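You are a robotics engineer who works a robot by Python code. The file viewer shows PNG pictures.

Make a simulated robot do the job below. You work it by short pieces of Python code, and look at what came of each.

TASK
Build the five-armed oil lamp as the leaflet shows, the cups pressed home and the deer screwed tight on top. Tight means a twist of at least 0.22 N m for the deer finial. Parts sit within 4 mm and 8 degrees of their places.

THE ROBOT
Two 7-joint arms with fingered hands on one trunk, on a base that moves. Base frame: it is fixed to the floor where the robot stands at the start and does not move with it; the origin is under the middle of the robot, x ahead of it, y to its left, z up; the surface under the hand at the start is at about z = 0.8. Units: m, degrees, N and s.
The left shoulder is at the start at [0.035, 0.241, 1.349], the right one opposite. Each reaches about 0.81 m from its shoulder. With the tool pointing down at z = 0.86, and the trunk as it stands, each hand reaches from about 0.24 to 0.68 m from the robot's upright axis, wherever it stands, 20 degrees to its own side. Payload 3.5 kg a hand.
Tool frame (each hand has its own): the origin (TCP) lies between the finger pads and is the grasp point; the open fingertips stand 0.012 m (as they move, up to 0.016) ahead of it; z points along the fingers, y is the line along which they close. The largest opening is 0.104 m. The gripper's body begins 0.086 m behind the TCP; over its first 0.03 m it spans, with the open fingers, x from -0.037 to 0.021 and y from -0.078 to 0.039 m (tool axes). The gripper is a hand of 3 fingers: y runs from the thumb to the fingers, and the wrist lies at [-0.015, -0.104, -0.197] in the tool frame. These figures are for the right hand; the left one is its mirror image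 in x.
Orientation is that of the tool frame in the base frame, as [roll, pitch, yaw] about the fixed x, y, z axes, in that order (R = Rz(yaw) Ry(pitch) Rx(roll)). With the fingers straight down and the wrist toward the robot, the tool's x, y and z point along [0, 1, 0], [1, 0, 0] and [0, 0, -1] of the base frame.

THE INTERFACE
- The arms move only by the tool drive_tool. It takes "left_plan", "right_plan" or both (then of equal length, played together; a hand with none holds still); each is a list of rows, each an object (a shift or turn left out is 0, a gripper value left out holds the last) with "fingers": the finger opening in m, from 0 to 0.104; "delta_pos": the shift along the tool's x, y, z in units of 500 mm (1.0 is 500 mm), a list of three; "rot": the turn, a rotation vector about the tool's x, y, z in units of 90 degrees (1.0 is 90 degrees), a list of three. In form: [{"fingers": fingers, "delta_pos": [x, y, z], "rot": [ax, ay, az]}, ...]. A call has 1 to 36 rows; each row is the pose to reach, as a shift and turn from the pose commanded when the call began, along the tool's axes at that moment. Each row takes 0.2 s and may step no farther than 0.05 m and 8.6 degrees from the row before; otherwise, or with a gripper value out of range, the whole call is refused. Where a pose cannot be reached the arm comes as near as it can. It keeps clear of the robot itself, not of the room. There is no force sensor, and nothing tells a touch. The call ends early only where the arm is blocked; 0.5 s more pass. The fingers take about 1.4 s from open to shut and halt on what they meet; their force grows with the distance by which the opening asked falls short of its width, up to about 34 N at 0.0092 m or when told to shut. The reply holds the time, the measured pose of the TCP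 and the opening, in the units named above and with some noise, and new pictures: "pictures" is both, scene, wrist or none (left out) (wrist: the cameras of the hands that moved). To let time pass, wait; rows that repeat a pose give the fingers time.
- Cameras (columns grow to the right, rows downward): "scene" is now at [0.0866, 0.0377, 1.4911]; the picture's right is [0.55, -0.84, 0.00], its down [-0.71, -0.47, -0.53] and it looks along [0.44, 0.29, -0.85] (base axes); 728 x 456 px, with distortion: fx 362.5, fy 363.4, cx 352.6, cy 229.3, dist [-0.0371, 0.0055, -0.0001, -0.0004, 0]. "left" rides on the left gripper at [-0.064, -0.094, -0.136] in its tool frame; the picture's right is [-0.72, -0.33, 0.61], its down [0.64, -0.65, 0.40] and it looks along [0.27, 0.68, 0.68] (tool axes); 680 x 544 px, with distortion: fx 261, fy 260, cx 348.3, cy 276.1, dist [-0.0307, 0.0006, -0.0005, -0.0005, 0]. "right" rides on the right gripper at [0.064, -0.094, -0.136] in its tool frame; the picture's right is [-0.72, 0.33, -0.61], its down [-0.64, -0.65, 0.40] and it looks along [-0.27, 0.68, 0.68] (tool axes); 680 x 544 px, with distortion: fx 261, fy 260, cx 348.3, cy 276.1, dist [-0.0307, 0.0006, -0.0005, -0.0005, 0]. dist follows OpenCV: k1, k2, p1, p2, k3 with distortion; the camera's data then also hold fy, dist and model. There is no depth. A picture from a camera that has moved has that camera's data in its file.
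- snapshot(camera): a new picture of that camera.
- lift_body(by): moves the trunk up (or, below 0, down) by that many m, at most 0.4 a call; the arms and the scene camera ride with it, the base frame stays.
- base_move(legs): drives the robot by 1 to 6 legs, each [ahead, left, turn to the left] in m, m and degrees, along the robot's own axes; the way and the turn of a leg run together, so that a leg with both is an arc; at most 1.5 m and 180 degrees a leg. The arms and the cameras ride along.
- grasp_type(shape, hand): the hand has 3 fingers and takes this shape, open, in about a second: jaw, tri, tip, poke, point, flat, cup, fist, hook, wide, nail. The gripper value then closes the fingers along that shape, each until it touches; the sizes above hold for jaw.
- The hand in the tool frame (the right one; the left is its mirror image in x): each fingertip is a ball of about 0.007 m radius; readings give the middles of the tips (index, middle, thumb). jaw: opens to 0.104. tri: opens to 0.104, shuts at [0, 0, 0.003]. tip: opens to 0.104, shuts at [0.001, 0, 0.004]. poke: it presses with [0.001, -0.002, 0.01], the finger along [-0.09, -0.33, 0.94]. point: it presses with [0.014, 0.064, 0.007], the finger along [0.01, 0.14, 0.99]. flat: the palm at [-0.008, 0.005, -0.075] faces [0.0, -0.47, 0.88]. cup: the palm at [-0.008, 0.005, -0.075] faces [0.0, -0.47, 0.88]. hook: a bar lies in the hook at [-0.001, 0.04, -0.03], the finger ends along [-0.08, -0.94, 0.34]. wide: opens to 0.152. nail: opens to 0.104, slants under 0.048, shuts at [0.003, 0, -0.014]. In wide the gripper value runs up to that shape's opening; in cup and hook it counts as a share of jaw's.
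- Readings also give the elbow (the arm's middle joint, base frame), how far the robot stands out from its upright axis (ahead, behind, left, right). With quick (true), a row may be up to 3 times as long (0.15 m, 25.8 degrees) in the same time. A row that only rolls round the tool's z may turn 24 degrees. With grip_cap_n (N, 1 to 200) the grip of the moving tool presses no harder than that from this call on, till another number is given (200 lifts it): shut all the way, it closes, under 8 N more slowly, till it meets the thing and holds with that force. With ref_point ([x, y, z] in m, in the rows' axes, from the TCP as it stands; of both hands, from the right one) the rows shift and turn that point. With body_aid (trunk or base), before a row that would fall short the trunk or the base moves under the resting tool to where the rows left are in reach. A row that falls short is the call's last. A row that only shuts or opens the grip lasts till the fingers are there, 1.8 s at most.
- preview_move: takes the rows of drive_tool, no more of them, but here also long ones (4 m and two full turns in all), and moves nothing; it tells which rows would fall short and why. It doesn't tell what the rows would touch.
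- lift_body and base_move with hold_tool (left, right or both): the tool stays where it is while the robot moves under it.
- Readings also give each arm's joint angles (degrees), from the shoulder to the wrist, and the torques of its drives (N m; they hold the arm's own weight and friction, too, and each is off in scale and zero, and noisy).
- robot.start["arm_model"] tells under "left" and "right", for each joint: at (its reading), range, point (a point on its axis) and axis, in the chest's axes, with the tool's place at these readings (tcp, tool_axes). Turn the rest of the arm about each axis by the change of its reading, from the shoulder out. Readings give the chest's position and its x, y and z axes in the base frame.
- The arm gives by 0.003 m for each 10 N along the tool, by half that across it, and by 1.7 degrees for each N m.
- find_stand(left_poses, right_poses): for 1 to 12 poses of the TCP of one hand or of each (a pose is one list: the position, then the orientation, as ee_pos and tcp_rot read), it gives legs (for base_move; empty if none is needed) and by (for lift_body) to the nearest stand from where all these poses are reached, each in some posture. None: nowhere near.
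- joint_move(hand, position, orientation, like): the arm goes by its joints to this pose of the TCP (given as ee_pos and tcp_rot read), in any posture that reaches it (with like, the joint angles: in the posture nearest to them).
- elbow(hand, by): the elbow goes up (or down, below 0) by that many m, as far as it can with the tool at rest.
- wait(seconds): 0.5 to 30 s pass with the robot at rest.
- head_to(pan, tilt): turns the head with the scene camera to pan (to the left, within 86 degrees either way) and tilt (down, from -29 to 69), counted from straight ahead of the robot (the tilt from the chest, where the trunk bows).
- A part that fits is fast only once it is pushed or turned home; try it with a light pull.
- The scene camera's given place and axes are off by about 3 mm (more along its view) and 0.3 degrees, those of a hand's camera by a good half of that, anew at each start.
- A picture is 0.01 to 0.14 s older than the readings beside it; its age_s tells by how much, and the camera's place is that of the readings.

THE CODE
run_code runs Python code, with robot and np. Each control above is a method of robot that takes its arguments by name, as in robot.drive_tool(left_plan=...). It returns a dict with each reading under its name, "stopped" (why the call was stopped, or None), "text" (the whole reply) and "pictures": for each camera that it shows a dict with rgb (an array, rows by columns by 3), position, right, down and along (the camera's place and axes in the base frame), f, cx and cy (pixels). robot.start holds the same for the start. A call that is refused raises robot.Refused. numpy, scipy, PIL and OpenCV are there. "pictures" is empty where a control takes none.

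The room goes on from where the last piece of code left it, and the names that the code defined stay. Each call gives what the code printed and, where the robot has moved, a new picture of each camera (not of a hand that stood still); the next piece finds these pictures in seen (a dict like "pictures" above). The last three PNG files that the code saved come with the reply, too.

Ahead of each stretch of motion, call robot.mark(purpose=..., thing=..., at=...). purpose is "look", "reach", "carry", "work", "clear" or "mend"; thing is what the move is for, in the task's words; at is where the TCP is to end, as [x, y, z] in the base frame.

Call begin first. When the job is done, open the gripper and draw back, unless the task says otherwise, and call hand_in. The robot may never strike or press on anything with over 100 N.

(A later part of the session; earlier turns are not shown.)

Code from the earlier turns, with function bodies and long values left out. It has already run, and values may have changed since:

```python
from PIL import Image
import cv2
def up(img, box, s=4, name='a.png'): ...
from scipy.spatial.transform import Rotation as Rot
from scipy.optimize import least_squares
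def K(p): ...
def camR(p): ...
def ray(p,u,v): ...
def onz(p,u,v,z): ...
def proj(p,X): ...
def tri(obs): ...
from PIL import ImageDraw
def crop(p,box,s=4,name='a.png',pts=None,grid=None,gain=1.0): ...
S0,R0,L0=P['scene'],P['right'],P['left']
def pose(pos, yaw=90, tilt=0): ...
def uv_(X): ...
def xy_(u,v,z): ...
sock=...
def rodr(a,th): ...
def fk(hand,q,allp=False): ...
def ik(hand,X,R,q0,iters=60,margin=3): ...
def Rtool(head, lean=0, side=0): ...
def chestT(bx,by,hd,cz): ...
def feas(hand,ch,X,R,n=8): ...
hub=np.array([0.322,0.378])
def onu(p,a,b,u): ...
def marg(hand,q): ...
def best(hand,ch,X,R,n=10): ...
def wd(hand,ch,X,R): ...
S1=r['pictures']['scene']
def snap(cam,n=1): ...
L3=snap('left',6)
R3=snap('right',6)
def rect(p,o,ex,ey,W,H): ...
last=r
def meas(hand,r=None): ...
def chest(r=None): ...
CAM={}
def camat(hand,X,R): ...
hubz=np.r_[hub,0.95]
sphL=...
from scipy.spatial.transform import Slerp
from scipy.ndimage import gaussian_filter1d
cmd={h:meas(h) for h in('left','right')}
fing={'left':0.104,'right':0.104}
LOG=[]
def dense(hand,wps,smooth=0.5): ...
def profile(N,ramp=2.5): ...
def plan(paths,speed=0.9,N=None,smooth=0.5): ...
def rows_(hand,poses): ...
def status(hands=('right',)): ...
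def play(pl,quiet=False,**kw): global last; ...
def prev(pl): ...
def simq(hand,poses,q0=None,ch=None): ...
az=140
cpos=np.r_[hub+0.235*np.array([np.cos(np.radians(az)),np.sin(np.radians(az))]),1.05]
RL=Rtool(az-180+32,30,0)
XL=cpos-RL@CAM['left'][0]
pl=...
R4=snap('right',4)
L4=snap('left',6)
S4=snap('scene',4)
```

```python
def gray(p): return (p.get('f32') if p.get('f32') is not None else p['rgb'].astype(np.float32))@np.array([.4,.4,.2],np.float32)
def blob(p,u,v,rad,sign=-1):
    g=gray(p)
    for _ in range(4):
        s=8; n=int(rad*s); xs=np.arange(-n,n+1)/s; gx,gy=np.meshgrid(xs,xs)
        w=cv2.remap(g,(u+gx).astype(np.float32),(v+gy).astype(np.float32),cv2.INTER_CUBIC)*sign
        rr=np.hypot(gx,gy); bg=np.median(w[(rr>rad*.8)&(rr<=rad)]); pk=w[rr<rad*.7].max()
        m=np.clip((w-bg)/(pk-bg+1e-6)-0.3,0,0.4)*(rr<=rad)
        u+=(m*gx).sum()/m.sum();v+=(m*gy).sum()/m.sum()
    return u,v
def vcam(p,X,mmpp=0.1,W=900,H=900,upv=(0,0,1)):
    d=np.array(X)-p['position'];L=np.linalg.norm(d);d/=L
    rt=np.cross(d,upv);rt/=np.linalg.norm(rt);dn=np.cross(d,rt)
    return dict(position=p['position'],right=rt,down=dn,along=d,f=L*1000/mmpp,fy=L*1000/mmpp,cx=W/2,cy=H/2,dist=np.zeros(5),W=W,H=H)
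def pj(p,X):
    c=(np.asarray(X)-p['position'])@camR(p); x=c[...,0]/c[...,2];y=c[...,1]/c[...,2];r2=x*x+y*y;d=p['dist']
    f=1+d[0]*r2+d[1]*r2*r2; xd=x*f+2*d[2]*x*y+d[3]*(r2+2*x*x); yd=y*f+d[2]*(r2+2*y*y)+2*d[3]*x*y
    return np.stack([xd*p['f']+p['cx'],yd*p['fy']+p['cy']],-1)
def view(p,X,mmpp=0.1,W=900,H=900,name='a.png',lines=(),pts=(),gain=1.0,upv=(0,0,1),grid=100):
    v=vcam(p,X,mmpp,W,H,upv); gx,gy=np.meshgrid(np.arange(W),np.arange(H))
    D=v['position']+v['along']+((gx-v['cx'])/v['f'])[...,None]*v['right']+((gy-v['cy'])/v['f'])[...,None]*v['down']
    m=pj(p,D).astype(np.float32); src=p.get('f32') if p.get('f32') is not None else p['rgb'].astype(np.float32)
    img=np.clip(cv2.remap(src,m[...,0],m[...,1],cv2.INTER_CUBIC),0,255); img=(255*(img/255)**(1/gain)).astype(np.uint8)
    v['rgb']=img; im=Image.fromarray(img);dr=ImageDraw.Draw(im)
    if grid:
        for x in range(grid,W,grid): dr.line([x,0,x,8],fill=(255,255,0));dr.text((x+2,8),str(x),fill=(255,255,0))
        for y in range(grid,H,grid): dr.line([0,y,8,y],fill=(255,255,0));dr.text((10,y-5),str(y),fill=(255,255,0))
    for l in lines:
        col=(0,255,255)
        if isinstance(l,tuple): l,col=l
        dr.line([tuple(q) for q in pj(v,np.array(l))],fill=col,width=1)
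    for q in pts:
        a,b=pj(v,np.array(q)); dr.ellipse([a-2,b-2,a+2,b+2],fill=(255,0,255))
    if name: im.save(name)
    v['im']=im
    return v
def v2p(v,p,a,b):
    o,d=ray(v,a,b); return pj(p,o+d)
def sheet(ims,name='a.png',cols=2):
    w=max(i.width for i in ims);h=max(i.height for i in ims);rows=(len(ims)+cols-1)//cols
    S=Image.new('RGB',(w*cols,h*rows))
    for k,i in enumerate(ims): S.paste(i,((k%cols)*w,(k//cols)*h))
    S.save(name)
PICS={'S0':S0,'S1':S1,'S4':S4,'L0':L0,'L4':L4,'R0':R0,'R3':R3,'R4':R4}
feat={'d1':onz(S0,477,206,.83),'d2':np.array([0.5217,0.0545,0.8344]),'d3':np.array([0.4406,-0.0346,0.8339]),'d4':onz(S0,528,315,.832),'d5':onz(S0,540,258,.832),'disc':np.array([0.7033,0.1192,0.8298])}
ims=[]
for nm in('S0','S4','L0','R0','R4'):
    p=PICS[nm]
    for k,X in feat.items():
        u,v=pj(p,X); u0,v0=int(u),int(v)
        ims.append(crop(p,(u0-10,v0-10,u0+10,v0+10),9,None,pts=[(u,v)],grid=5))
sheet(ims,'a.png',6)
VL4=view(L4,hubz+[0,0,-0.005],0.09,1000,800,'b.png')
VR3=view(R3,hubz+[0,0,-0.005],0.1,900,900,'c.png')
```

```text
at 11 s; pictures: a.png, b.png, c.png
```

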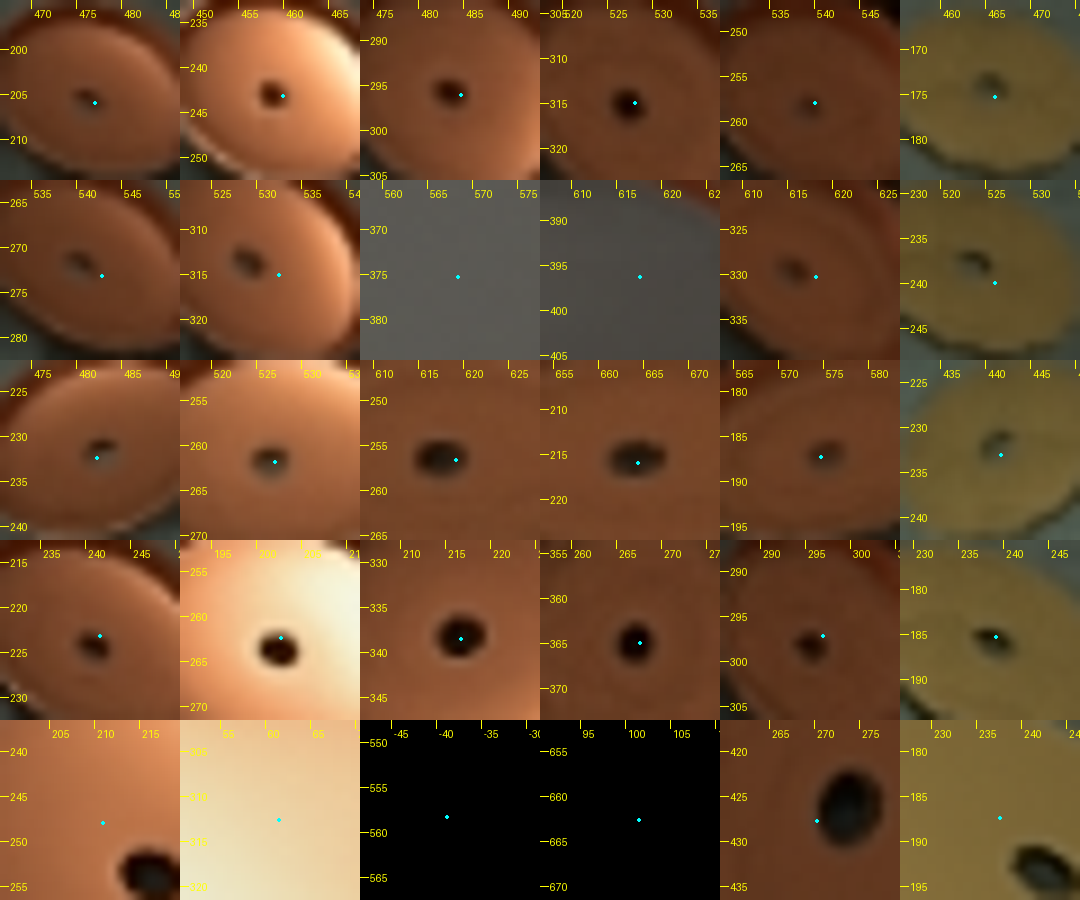

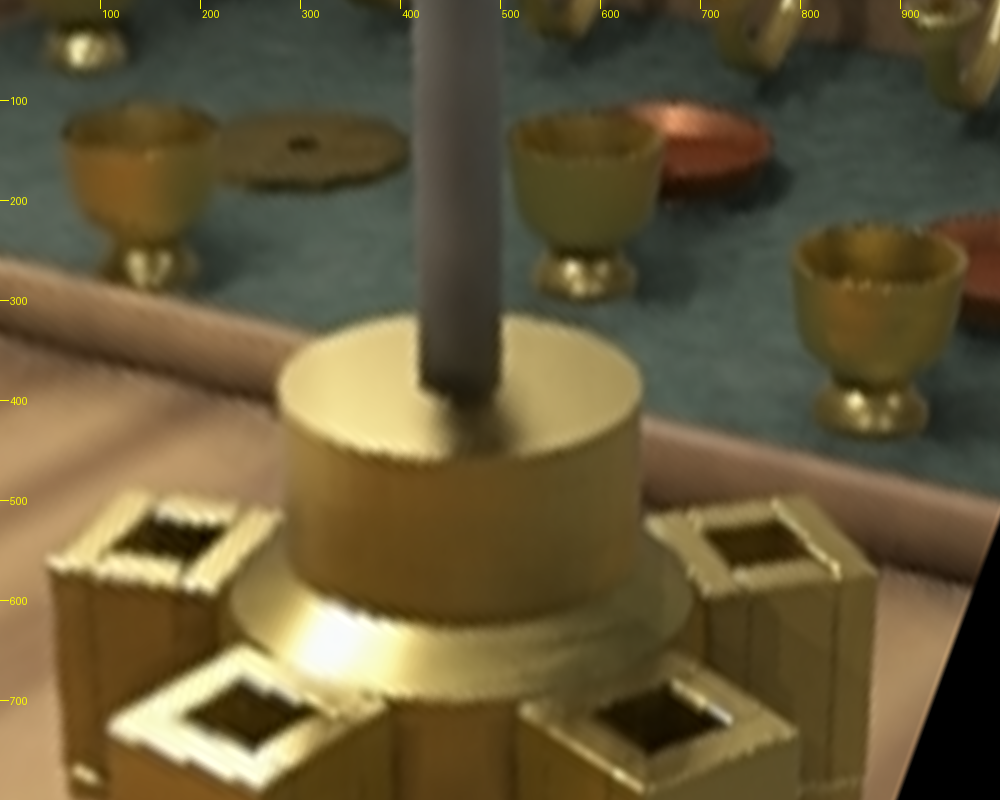

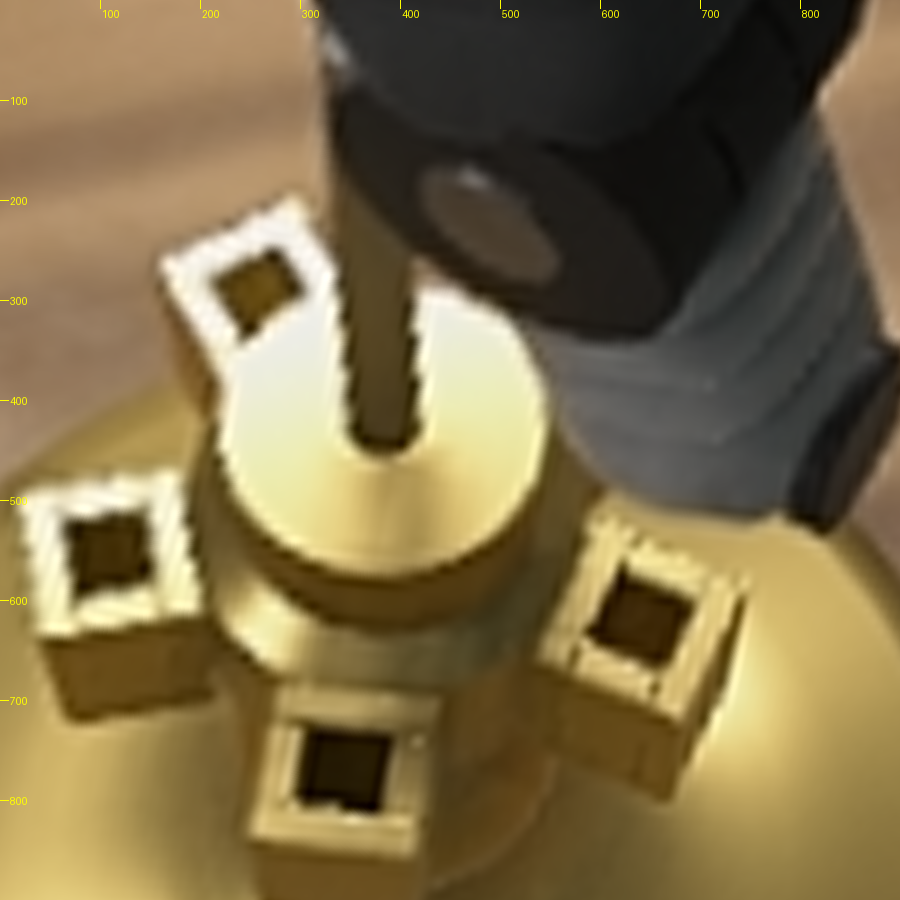

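```python
OBS=[]
def add(nm,k,u,v,rad=None,sig=0.3):
    if rad: u,v=blob(PICS[nm],u,v,rad)
    OBS.append((nm,k,u,v,sig))
for nm,lst in {'S0':dict(d1=(476.2,205.8),d2=(458.2,243),d3=(483,296),d4=(527.3,315),d5=(539.3,258.3),disc=(465.5,174.2)),
 'S4':dict(d1=(540.3,271.7),d2=(529.2,313.6),d5=(615.8,329.7),disc=(523.8,237.7)),
 'L0':dict(d1=(482.7,231.6),d2=(526.5,261.8),d3=(617.5,256.3),d4=(664.4,215.5),d5=(575.2,187),disc=(440.2,232.2)),
 'R0':dict(d1=(241,224.3),d2=(202.5,263.7),d3=(216.7,338.2),d4=(267.2,365),d5=(295.4,298.3),disc=(239,185.8))}.items():
    for k,(u,v) in lst.items(): add(nm,k,u,v,4.5)
for k,(u,v) in dict(d1=(216.5,254),d2=(82,317),d5=(274,426.3),disc=(242.5,194)).items(): add('R4',k,u,v,9)
add('L4','disc',*v2p(VL4,L4,303,146),sig=0.4)
for i,(a,b) in enumerate(sock): add('S0','s%d'%i,*a,sig=0.4); add('L0','s%d'%i,*b,sig=0.4 if i else 1.0)
for k,q in dict(s0=(250,716),s1=(170,538),s3=(759,542),s4=(662,717)).items(): add('L4',k,*v2p(VL4,L4,*q))
for k,q in dict(s0=(108,555),s1=(260,290),s3=(641,617),s4=(345,768)).items(): add('R3',k,*v2p(VR3,R3,*q))
add('L4','collar',*v2p(VL4,L4,460,388)); add('R3','collar',*v2p(VR3,R3,384,428))
add('S0','collar',265,203,sig=.6);add('L0','collar',408.5,478.7,sig=.6)
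add('S0','rod',254.2,171.2);add('L0','rod',371.2,490.2)
for i,(a,b,c) in enumerate(pl_:=[((509.5,139.5),(296.5,168.7),(423,184.5)),((509.1,157.3),(291,185),(441.7,188.7)),((508.6,176.5),(285.4,203.8),(463.8,193.3)),((508,197.5),(278.7,224.8),(489,198.5)),((507.3,220),(271,249),(518.4,205))]):
    add('S0','p%d'%(4-i),*a,sig=.5);add('R0','p%d'%(4-i),*b,sig=.5);add('L0','p%d'%(4-i),*c,sig=.5)
add('R4','p0',249,313.7);add('R4','p1',283.7,268.8);add('R4','p2',309.7,235.8)
crop(S4,(305,235,370,320),10,'a.png',grid=5)
crop(S1,(425,335,490,420),10,'b.png',grid=5)
crop(S4,(555,190,640,310),8,'c.png',grid=10,gain=1.3)
for k in('d1','d2','d5','disc','s0','s4','p0'):
    for grp in (('S0','L0','R0'),('S4','L4','R3','R4')):
        ob=[(PICS[n],u,v) for n,kk,u,v,s in OBS if kk==k and n in grp]
        if len(ob)>1: print(k,grp,tri(ob))
```

```text
d1 ('S0', 'L0', 'R0') (array([0.6316, 0.0619, 0.8328]), [0.0019, 0.0022, 0.0024])
d1 ('S4', 'L4', 'R3', 'R4') (array([0.6474, 0.063 , 0.8116]), [0.0028, 0.0028])
d2 ('S0', 'L0', 'R0') (array([0.5227, 0.0549, 0.8313]), [0.0018, 0.0016, 0.0016])
d2 ('S4', 'L4', 'R3', 'R4') (array([0.5321, 0.0554, 0.8147]), [0.0028, 0.0028])
d5 ('S0', 'L0', 'R0') (array([ 0.579 , -0.0986,  0.8339]), [0.0002, 0.0016, 0.0018])
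d5 ('S4', 'L4', 'R3', 'R4') (array([ 0.5882, -0.1015,  0.8223]), [0.0022, 0.0022])
disc ('S0', 'L0', 'R0') (array([0.7043, 0.1195, 0.8312]), [0.0019, 0.0022, 0.0027])
disc ('S4', 'L4', 'R3', 'R4') (array([0.7166, 0.1202, 0.8149]), [0.0053, 0.0007, 0.0048])
s0 ('S0', 'L0', 'R0') (array([0.3152, 0.4061, 0.9426]), [0.0012, 0.0012])
s0 ('S4', 'L4', 'R3', 'R4') (array([0.3147, 0.4125, 0.9288]), [0.0011, 0.0011])
s4 ('S0', 'L0', 'R0') (array([0.294 , 0.3806, 0.9419]), [0.0021, 0.0021])
s4 ('S4', 'L4', 'R3', 'R4') (array([0.2926, 0.3863, 0.9288]), [0.0011, 0.0011])
p0 ('S0', 'L0', 'R0') (array([ 0.6055, -0.0073,  0.8654]), [0.0012, 0.0019, 0.0013])
at 11 s; pictures: a.png, b.png, c.png
```

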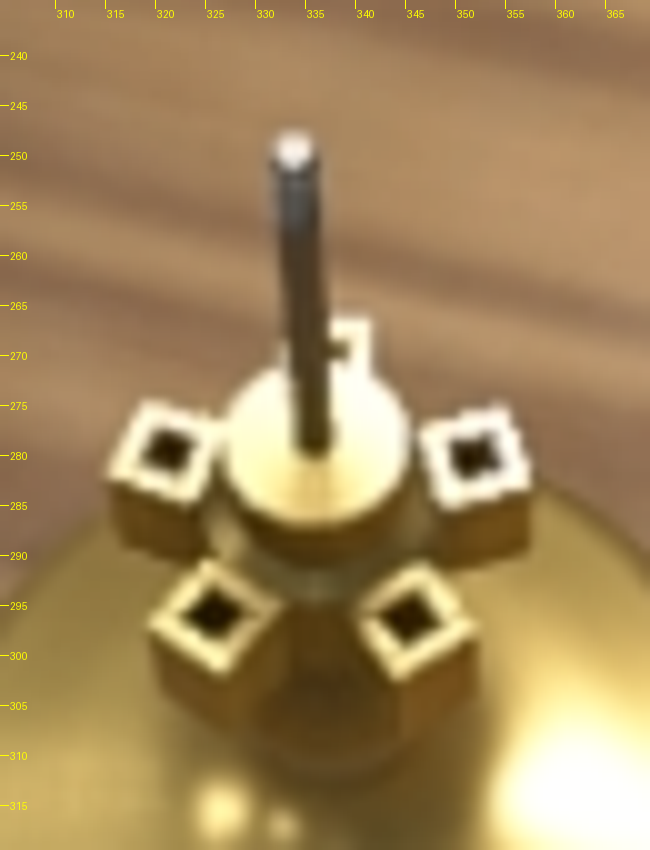

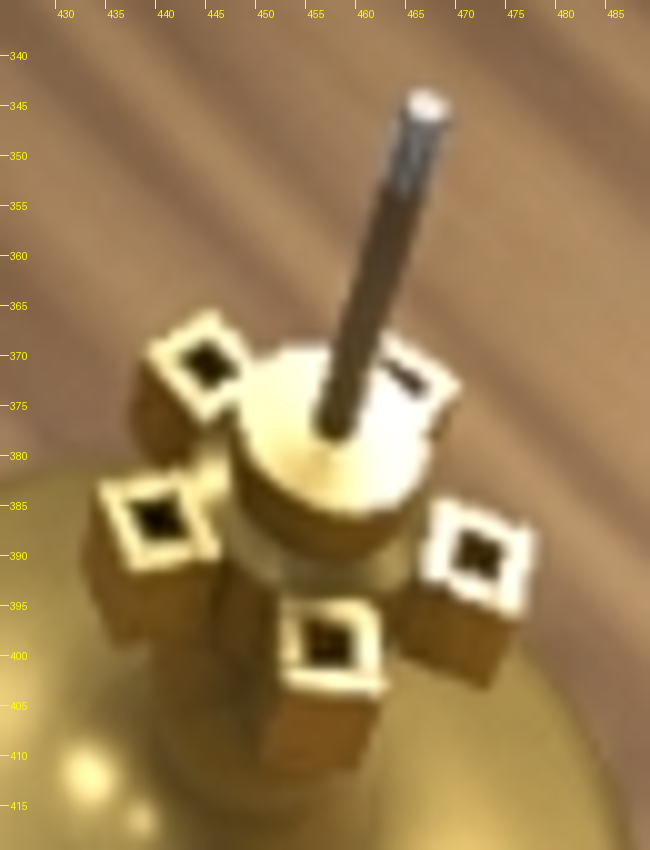

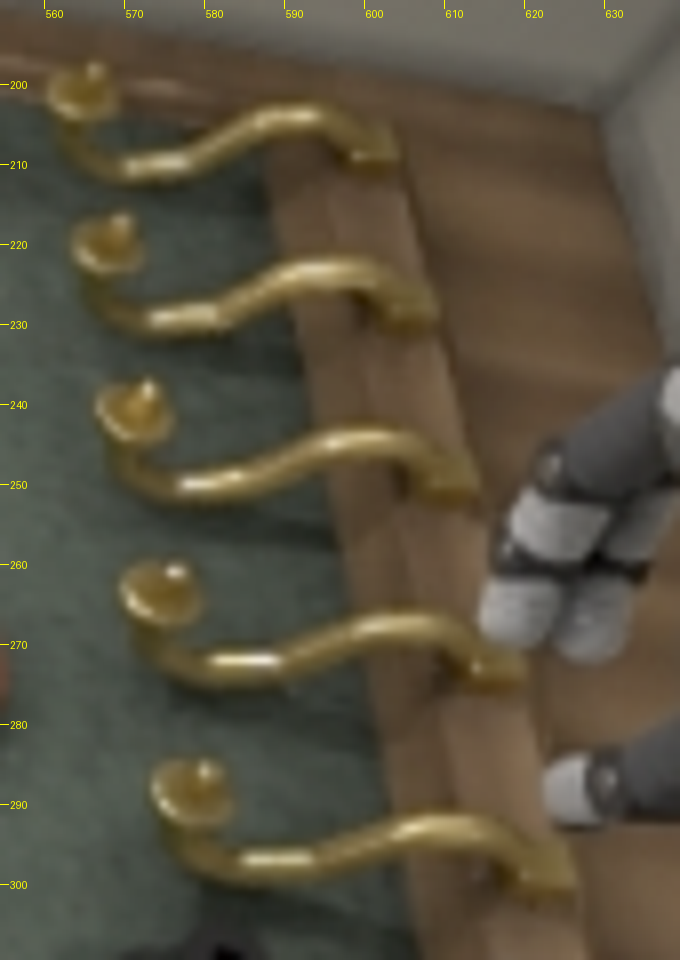

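```python
for k,q in dict(s0=(321.5,279.5),s2=(352,280.2),s3=(345.3,296.2),s4=(326,295.8)).items(): add('S4',k,*q,3.2)
for k,q in dict(s0=(445.2,370.8),s2=(472.3,389.8),s3=(457.4,398.6),s4=(440.2,386.3)).items(): add('S1',k,*q,3.2)
add('S4','rod',333.8,249.5);add('S1','rod',467,345);add('S4','collar',335.9,278.5,sig=.5);add('S1','collar',458,377.3,sig=.5)
for i,q in enumerate([(578.5,288.5),(574.6,263.7),(571.3,241),(568,220.3),(565,201.2)]): add('S4','p%d'%i,*q,sig=.4)
add('L4','rod',507.3,49,sig=1.0)
PICS['L3']=L3
for nm,k,u,v in [('S4','ltl',231.5,67.5),('L3','ltl',403.5,57),('R3','ltl',415,131),('S4','lbl',231.5,189),('L3','lbl',445,181),('R3','lbl',304,197),('L4','lbl',305,450),('S0','lbr',335,154),('S1','lbr',551,366),('S4','lbr',386.5,216),('L4','lbr',459,263),('L4','ltr',338,180),('S4','ltr',407,90)]: add(nm,k,u,v,sig=0.9)
def adj(p,*ds):
    q=dict(p);R=camR(p);U,_,Vt=np.linalg.svd(R);R=U@Vt;X=np.array(p['position'],float)
    for d in ds:
        X=X+R@d[:3]; R=R@Rot.from_rotvec(d[3:]).as_matrix()
    q.update(position=X,right=R[:,0],down=R[:,1],along=R[:,2]);return q
def ba(sp=0.0007,sr=0.15,verbose=True):
    global MOUNT,PD,PT
    names=sorted({o[0] for o in OBS}); keys=sorted({o[1] for o in OBS})
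    keys=[k for k in keys if sum(o[1]==k for o in OBS)>1]; ob=[o for o in OBS if o[1] in keys]
    X0=np.array([tri([(PICS[n],u,v) for n,kk,u,v,s in ob if kk==k])[0] for k in keys])
    ms={'S':(0.003,0.3),'L':(0.0017,0.17),'R':(0.0017,0.17)}
    w=np.concatenate([[ms[c][0]]*3+[np.radians(ms[c][1])]*3 for c in 'SLR']+[[sp]*3+[np.radians(sr)]*3]*len(names))
    def un(x):
        y=x[:len(w)]*w; M={c:y[6*i:6*i+6] for i,c in enumerate('SLR')}; D={n:y[18+6*i:24+6*i] for i,n in enumerate(names)}
        return M,D,dict(zip(keys,X0+0.001*x[len(w):].reshape(-1,3)))
    def f(x):
        M,D,T=un(x);C={n:adj(PICS[n],M[n[0]],D[n]) for n in names}
        return np.r_[np.concatenate([(pj(C[n],T[k])-[u,v])/s for n,k,u,v,s in ob]),x[:len(w)]]
    s=least_squares(f,np.zeros(len(w)+3*len(keys)),loss='soft_l1',f_scale=2.5)
    MOUNT,PD,PT=un(s.x); e=s.fun[:2*len(ob)].reshape(-1,2)
    if verbose:
        print('rms',np.sqrt((e**2).mean()),[(o[0],o[1],ee.round(1).tolist()) for o,ee in zip(ob,e) if abs(ee).max()>2.2])
        for c in MOUNT: print(c,(MOUNT[c][:3]*1000).round(1),np.degrees(MOUNT[c][3:]).round(2))
        for c in PD: print(c,(PD[c][:3]*1000).round(1),np.degrees(PD[c][3:]).round(2))
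        for k in PT: print(k,PT[k],uv_(PT[k]))
ba()
```

```text
rms 0.39018492327563015 []
S [ 0.7  4.4 -3.8] [-0.01  0.02  0.01]
L [-0.9  0.3  1.9] [-0.09 -0.02  0.02]
R [0.8 0.4 0.6] [-0.    0.08  0.02]
L0 [-0.   0.3  0.2] [-0.1   0.01  0.07]
L3 [ 0.2  0.  -0.1] [0.01 0.12 0.05]
L4 [-0.3 -0.2  0.1] [ 0.02 -0.15 -0.1 ]
R0 [ 0.4  0.5 -0.2] [-0.15  0.16 -0.01]
R3 [-0.1 -0.2  0. ] [ 0.08 -0.05  0.01]
R4 [-0.2 -0.2  0.2] [ 0.06 -0.04  0.02]
S0 [-0.1 -0.  -0.1] [ 0.01  0.02 -0.04]
S1 [0.2 0.1 0. ] [-0.04 -0.01  0.03]
S4 [-0.1  0.1 -0.1] [ 0.03 -0.01  0.02]
collar [0.3237 0.3851 0.9486] [0.4314 0.2587 0.9486]
d1 [0.6447 0.0602 0.8138] [ 0.6292 -0.153   0.8138]
d2 [0.5315 0.0531 0.8131] [ 0.5199 -0.1229  0.8131]
d3 [ 0.4487 -0.0392  0.8116] [ 0.4115 -0.1831  0.8116]
d4 [ 0.4578 -0.1271  0.8119] [ 0.3914 -0.2692  0.8119]
d5 [ 0.592  -0.1072  0.8124] [ 0.5248 -0.294   0.8124]
disc [0.7185 0.1196 0.814 ] [ 0.7183 -0.1209  0.814 ]
lbl [0.467  0.8255 0.808 ] [0.7103 0.6285 0.808 ]
lbr [0.6091 0.4308 0.8009] [0.7162 0.209  0.8009]
ltl [0.6078 0.8733 1.0655] [0.859  0.6278 1.0655]
ltr [0.7409 0.4787 1.0678] [0.8564 0.2114 1.0678]
p0 [ 0.6198 -0.0119  0.8455] [ 0.5822 -0.2131  0.8455]
p1 [0.6783 0.0083 0.8458] [ 0.644  -0.213   0.8458]
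p2 [0.7373 0.0283 0.8462] [ 0.7063 -0.2133  0.8462]
p3 [0.7951 0.0488 0.8466] [ 0.7676 -0.2127  0.8466]
p4 [0.8539 0.0687 0.8467] [ 0.8297 -0.213   0.8467]
rod [0.3233 0.385  1.0377] [0.431  0.2588 1.0377]
s0 [0.3168 0.4134 0.9289] [0.4342 0.2877 0.9289]
s1 [0.3485 0.4003 0.9293] [0.4599 0.265  0.9293]
s2 [0.3457 0.366  0.9291] [0.446  0.2336 0.9291]
s3 [0.3125 0.3582 0.9292] [0.4121 0.237  0.9292]
s4 [0.2946 0.3872 0.929 ] [0.4046 0.2702 0.929 ]
at 11 s; pictures: none, as the robot has not moved
```

```python
def C(nm): return adj(PICS[nm],MOUNT[nm[0]],PD.get(nm,np.zeros(6)))
def CM(p,c): return adj(p,MOUNT[c])
def planeview(p,o,ex,ey,x0,x1,y0,y1,mmpp=0.1,name='a.png',gain=1.3,lines=()):
    W=int((x1-x0)*1000/mmpp);H=int((y1-y0)*1000/mmpp)
    gx,gy=np.meshgrid(x0+np.arange(W)*mmpp/1000,y1-np.arange(H)*mmpp/1000)
    m=pj(p,o+gx[...,None]*ex+gy[...,None]*ey).astype(np.float32); src=p.get('f32') if p.get('f32') is not None else p['rgb'].astype(np.float32)
    img=np.clip(cv2.remap(src,m[...,0],m[...,1],cv2.INTER_CUBIC),0,255); im=Image.fromarray((255*(img/255)**(1/gain)).astype(np.uint8));dr=ImageDraw.Draw(im)
    for x in np.arange(np.ceil(x0*100),x1*100):
        X=(x/100-x0)*1000/mmpp; dr.text((X+2,2),'%d'%(x*10),fill=(255,255,0))
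        for y in np.arange(np.ceil(y0*100),y1*100):
            Y=(y1-y/100)*1000/mmpp; dr.line([X-3,Y,X+3,Y],fill=(255,255,0));dr.line([X,Y-3,X,Y+3],fill=(255,255,0)); dr.text((2,Y-5),'%d'%(y*10),fill=(255,255,0))
    for l in lines: dr.line([((a-x0)*1000/mmpp,(y1-b)*1000/mmpp) for a,b in l],fill=(0,255,255))
    if name: im.save(name)
    return im
eu=xy_(1,0,0);ev=xy_(0,1,0);ez=np.array([0,0,1.])
ims=[planeview(C('R4'),xy_(0.644,0,0),-ev,ez,0.195,0.32,0.805,0.88,0.12,None),planeview(C('R4'),xy_(0.5822,0,0),-ev,ez,0.195,0.32,0.805,0.88,0.12,None)]
sheet(ims,'a.png',1)
ims=[planeview(C('S4'),xy_(0.7676,0,0),-ev,ez,0.195,0.32,0.805,0.88,0.12,None),planeview(C('R0'),xy_(0.5822,0,0),-ev,ez,0.195,0.32,0.805,0.88,0.12,None)]
sheet(ims,'b.png',1)
view(C('L4'),xy_(0.63,-0.25,0.85),0.2,1000,600,'c.png',gain=1.3);
```

```text
at 11 s; pictures: a.png, b.png, c.png
```

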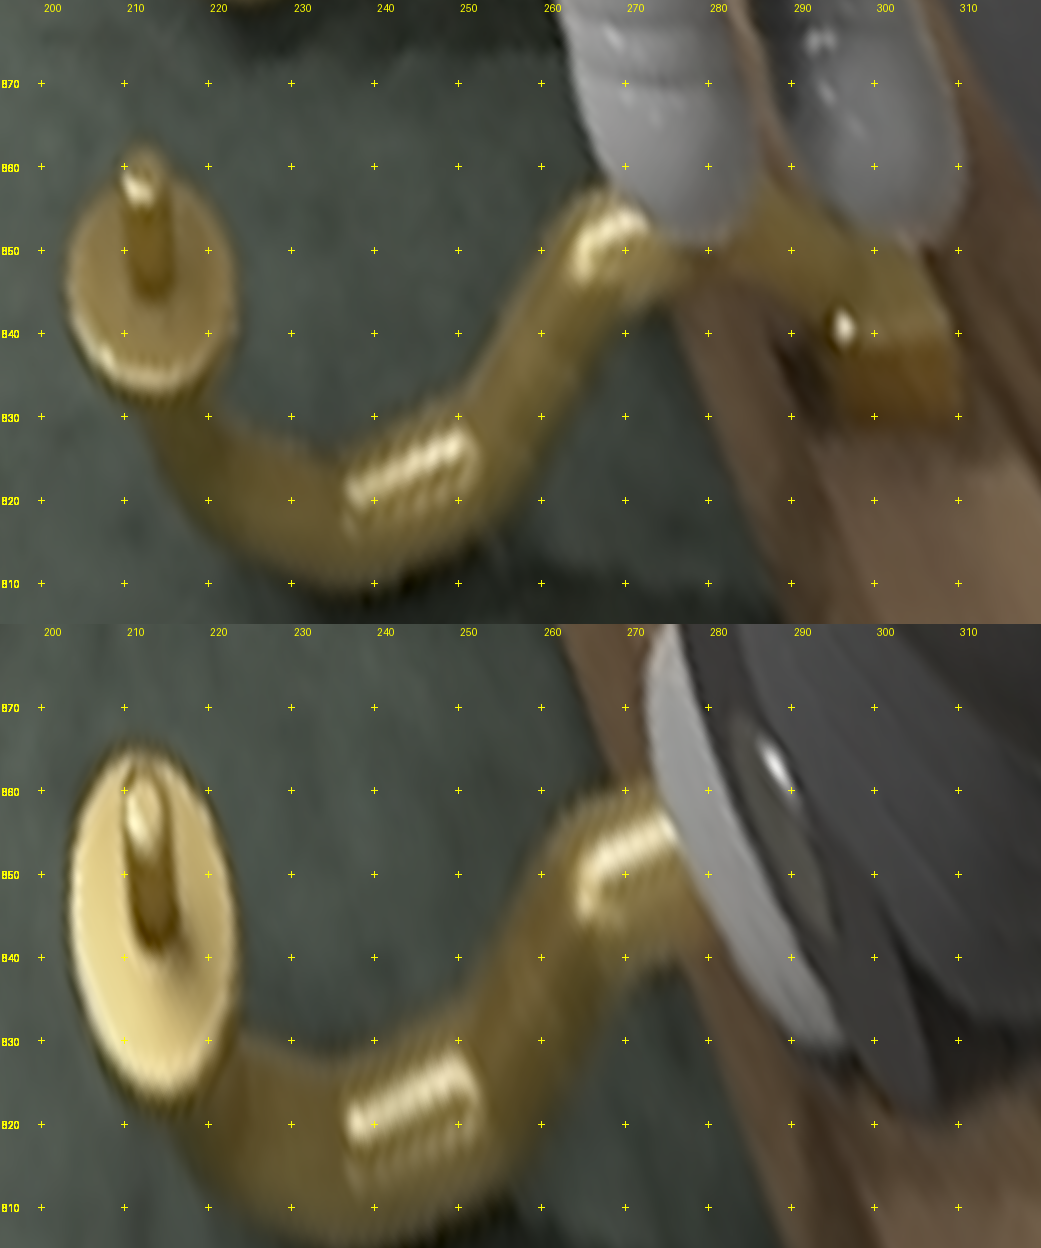

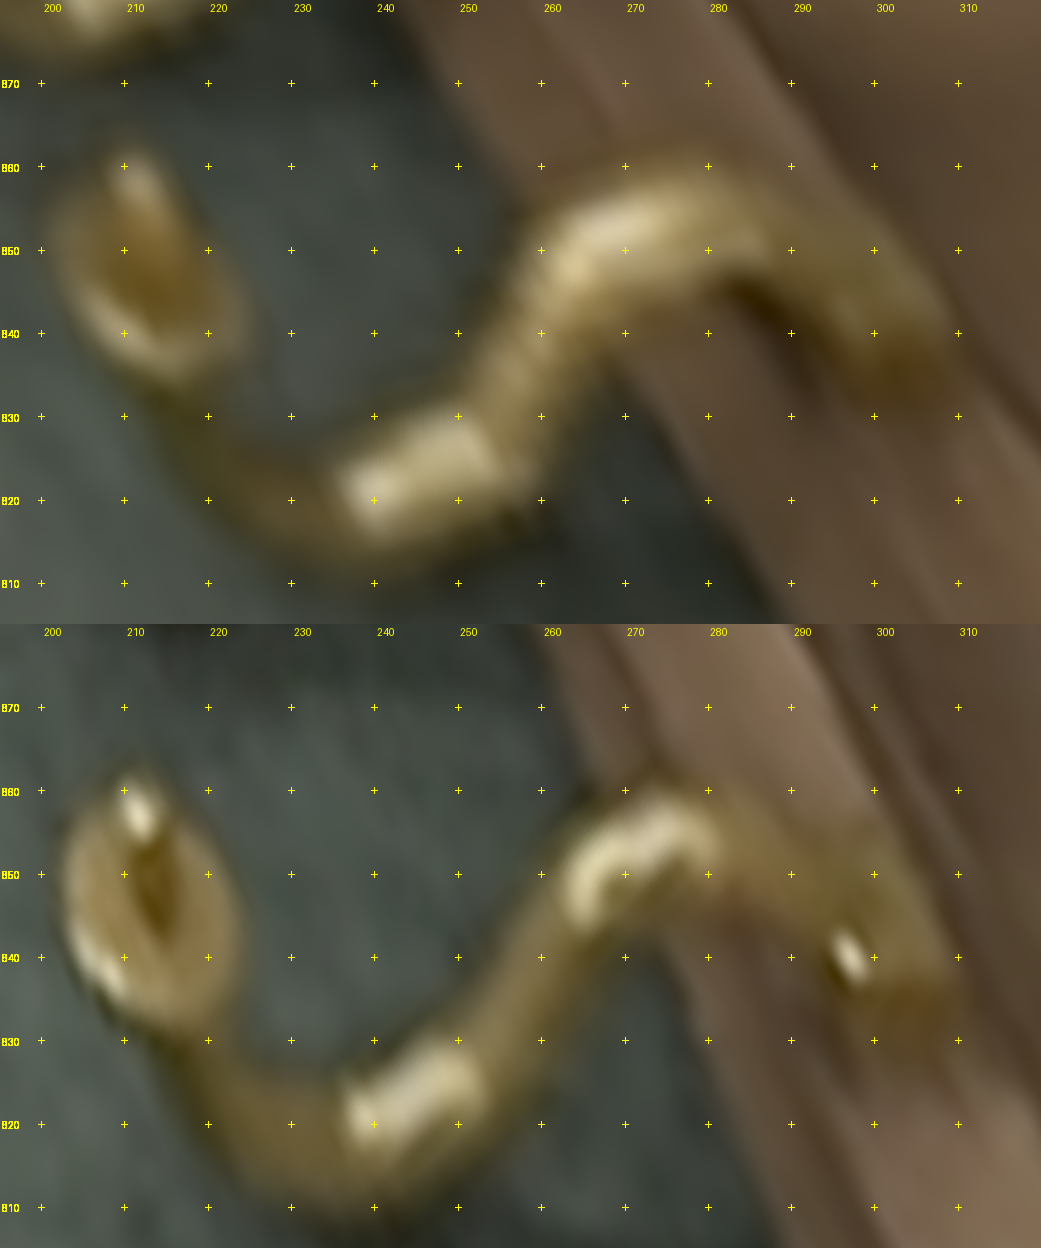

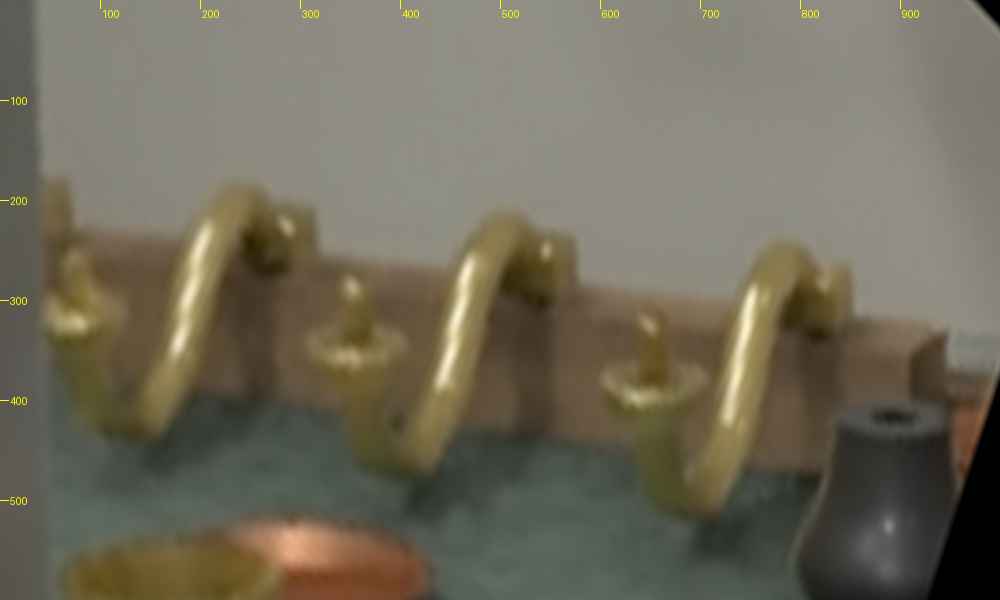

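```python
def circ(c,r,n=(0,0,1),N=48):
    n=np.array(n,float);n/=np.linalg.norm(n);a=np.cross(n,[0.3,0.5,0.81]);a/=np.linalg.norm(a);b=np.cross(n,a);t=np.linspace(0,2*np.pi,N+1)
    return np.array(c)+r*(np.cos(t)[:,None]*a+np.sin(t)[:,None]*b)
def tips(hand='right',pose=None):
    X,R=pose or meas(hand); return [X+R@np.array(t) for t in last[hand+'_fingertips']]
print(last['right_fingertips'])
ims=[]
for nm,mm in(('R4',0.15),('S4',0.15),('L4',0.15)):
    p=C(nm); ims.append(view(p,meas('right')[0],mm,550,500,None,lines=[circ(t,0.007,t-p['position']) for t in tips()]+[(circ(t,0.007,t-p['position']),(255,0,0)) for t in tips(pose=cmd['right'])])['im'])
sheet(ims,'a.png',2)
```

```text
[[0.0057, 0.0229, 0.0043], [-0.0107, 0.0231, 0.0037], [0.0003, -0.0247, 0.0038]]
at 11 s; pictures: a.png
```

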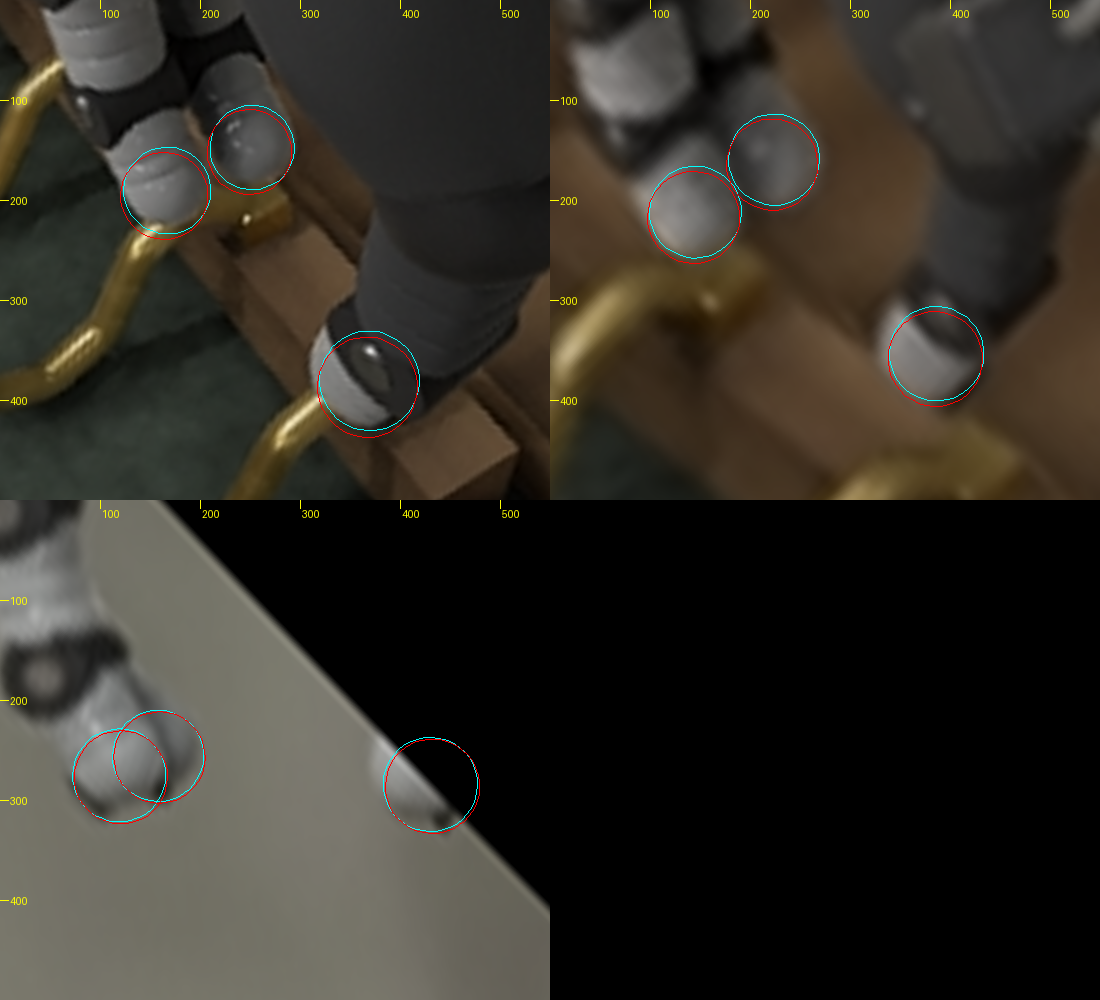

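```python
G=xy_(0.5822,-0.273,0.855)
robot.mark(purpose='reach',thing='the first lamp arm in the rack',at=G.tolist())
play(plan({'right':[(G+[0,0,0.03],Rtool(19),0.028),(G,None,0.024)]},speed=0.5,smooth=0.15))
PICS['R5']=snap('right',4);PICS['L5']=snap('left',4);PICS['S5']=snap('scene',4)
ARM=np.array([(213,842),(214.5,832),(222,821.5),(236,817.5),(252,823),(259,837),(266,849.5),(277,853),(289,849.5),(297,843)])/1000.
def rackarm(u): return [np.array([xy_(u,-a,b) for a,b in ARM]),circ(xy_(u,-0.213,0.8457),0.01)]
ims=[]
for nm,p in(('R5',C('R5')),('S5',adj(PICS['S5'],MOUNT['S'],PD['S4'])),('L5',adj(PICS['L5'],MOUNT['L'],PD['L4']))):
    ims.append(view(p,xy_(0.5822,-0.255,0.845),0.2,600,500,None,gain=1.3,lines=rackarm(0.5822)+[(circ(t,0.007,t-p['position']),(255,0,0)) for t in tips()])['im'])
sheet(ims,'a.png',2)
```

```text
right pos [ 0.6403 -0.0678  0.8544] meas-cmd mm [ 0.9  0.8 -0.6] rot [ 0.22 -0.03 -0.1 ] w 0.0245 q [-25.0, 26.1, 45.4, 84.5, 43.6, -46.3, -10.2] tq [-0.64, 8.89, 4.86, 3.72, 0.12, 0.78, -0.07] elbow [0.2714, -0.1554, 1.1047]
t 12.9 chest [0.0017, 0.1386, 1.3511] stopped None
at 13 s; pictures: scene, right, a.png
```

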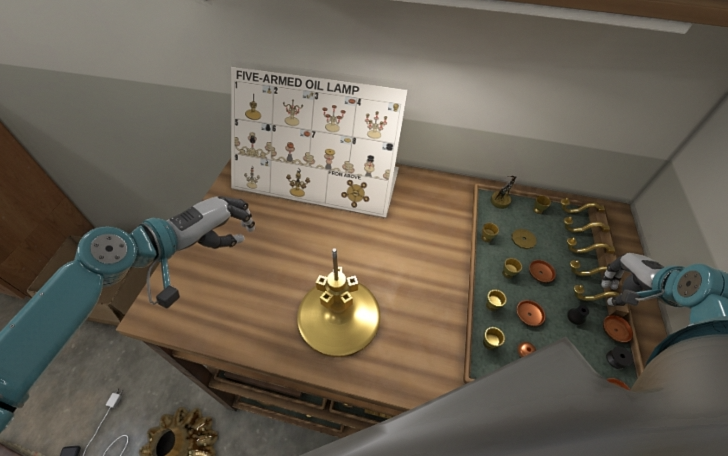

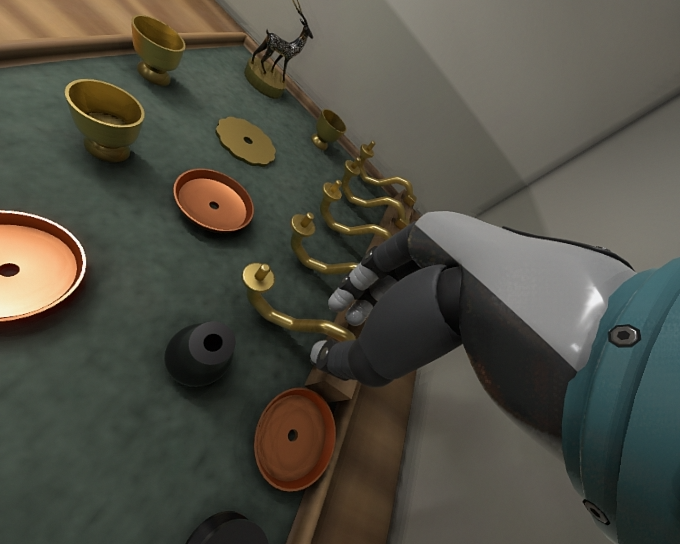

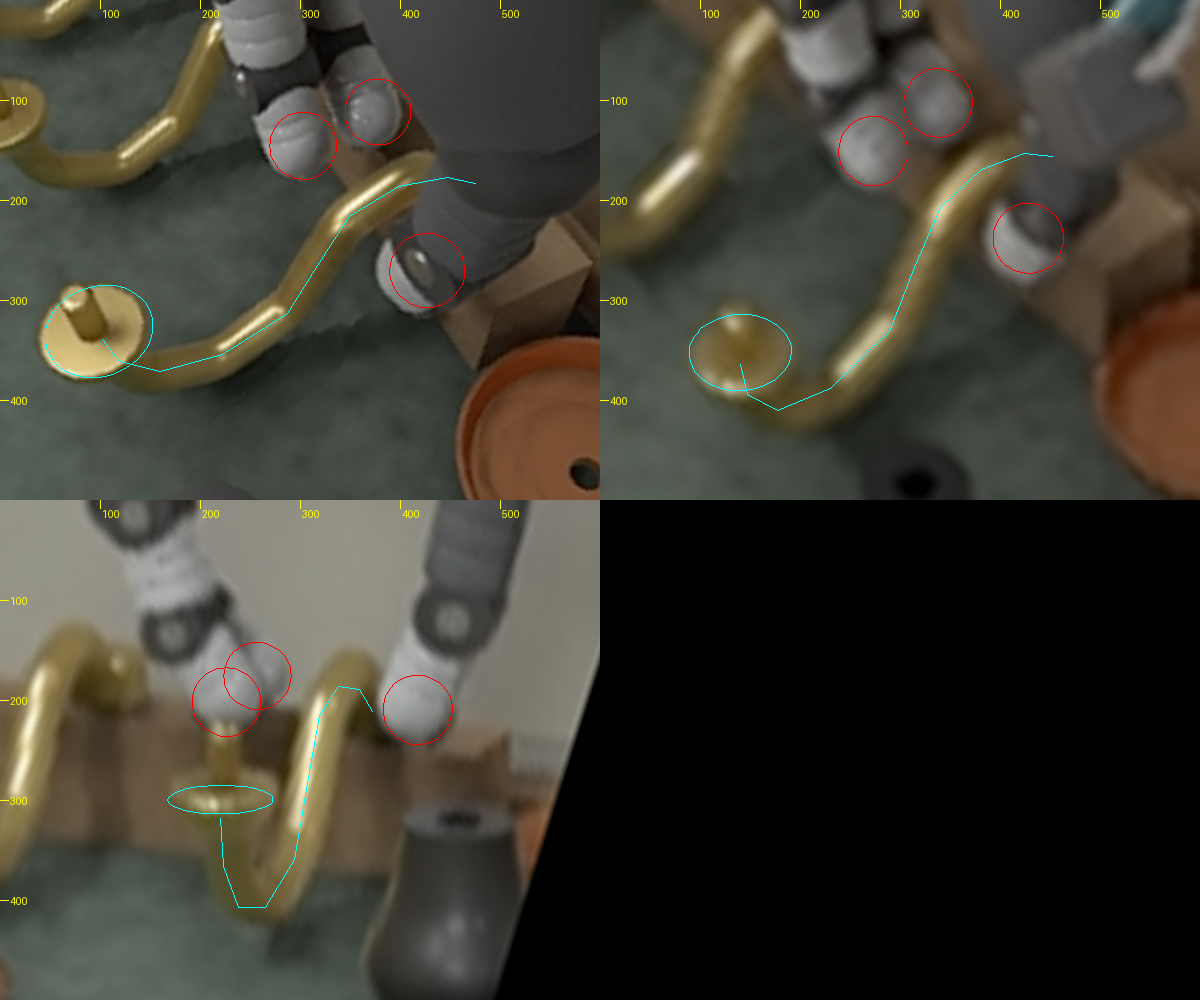

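```python
PICS['L4']=snap('left',10); PICS['S4b']=PICS['S5']
V1=view(C('L4'),xy_(0.60,-0.25,0.845),0.12,1300,700,'a.png',gain=1.3)
crop(PICS['R5'],(180,120,400,380),4,'b.png',grid=10,gain=1.4)
crop(PICS['R4'],(180,170,400,400),4,'c.png',grid=10,gain=1.4)
```

```text
at 13 s; pictures: a.png, b.png, c.png
```

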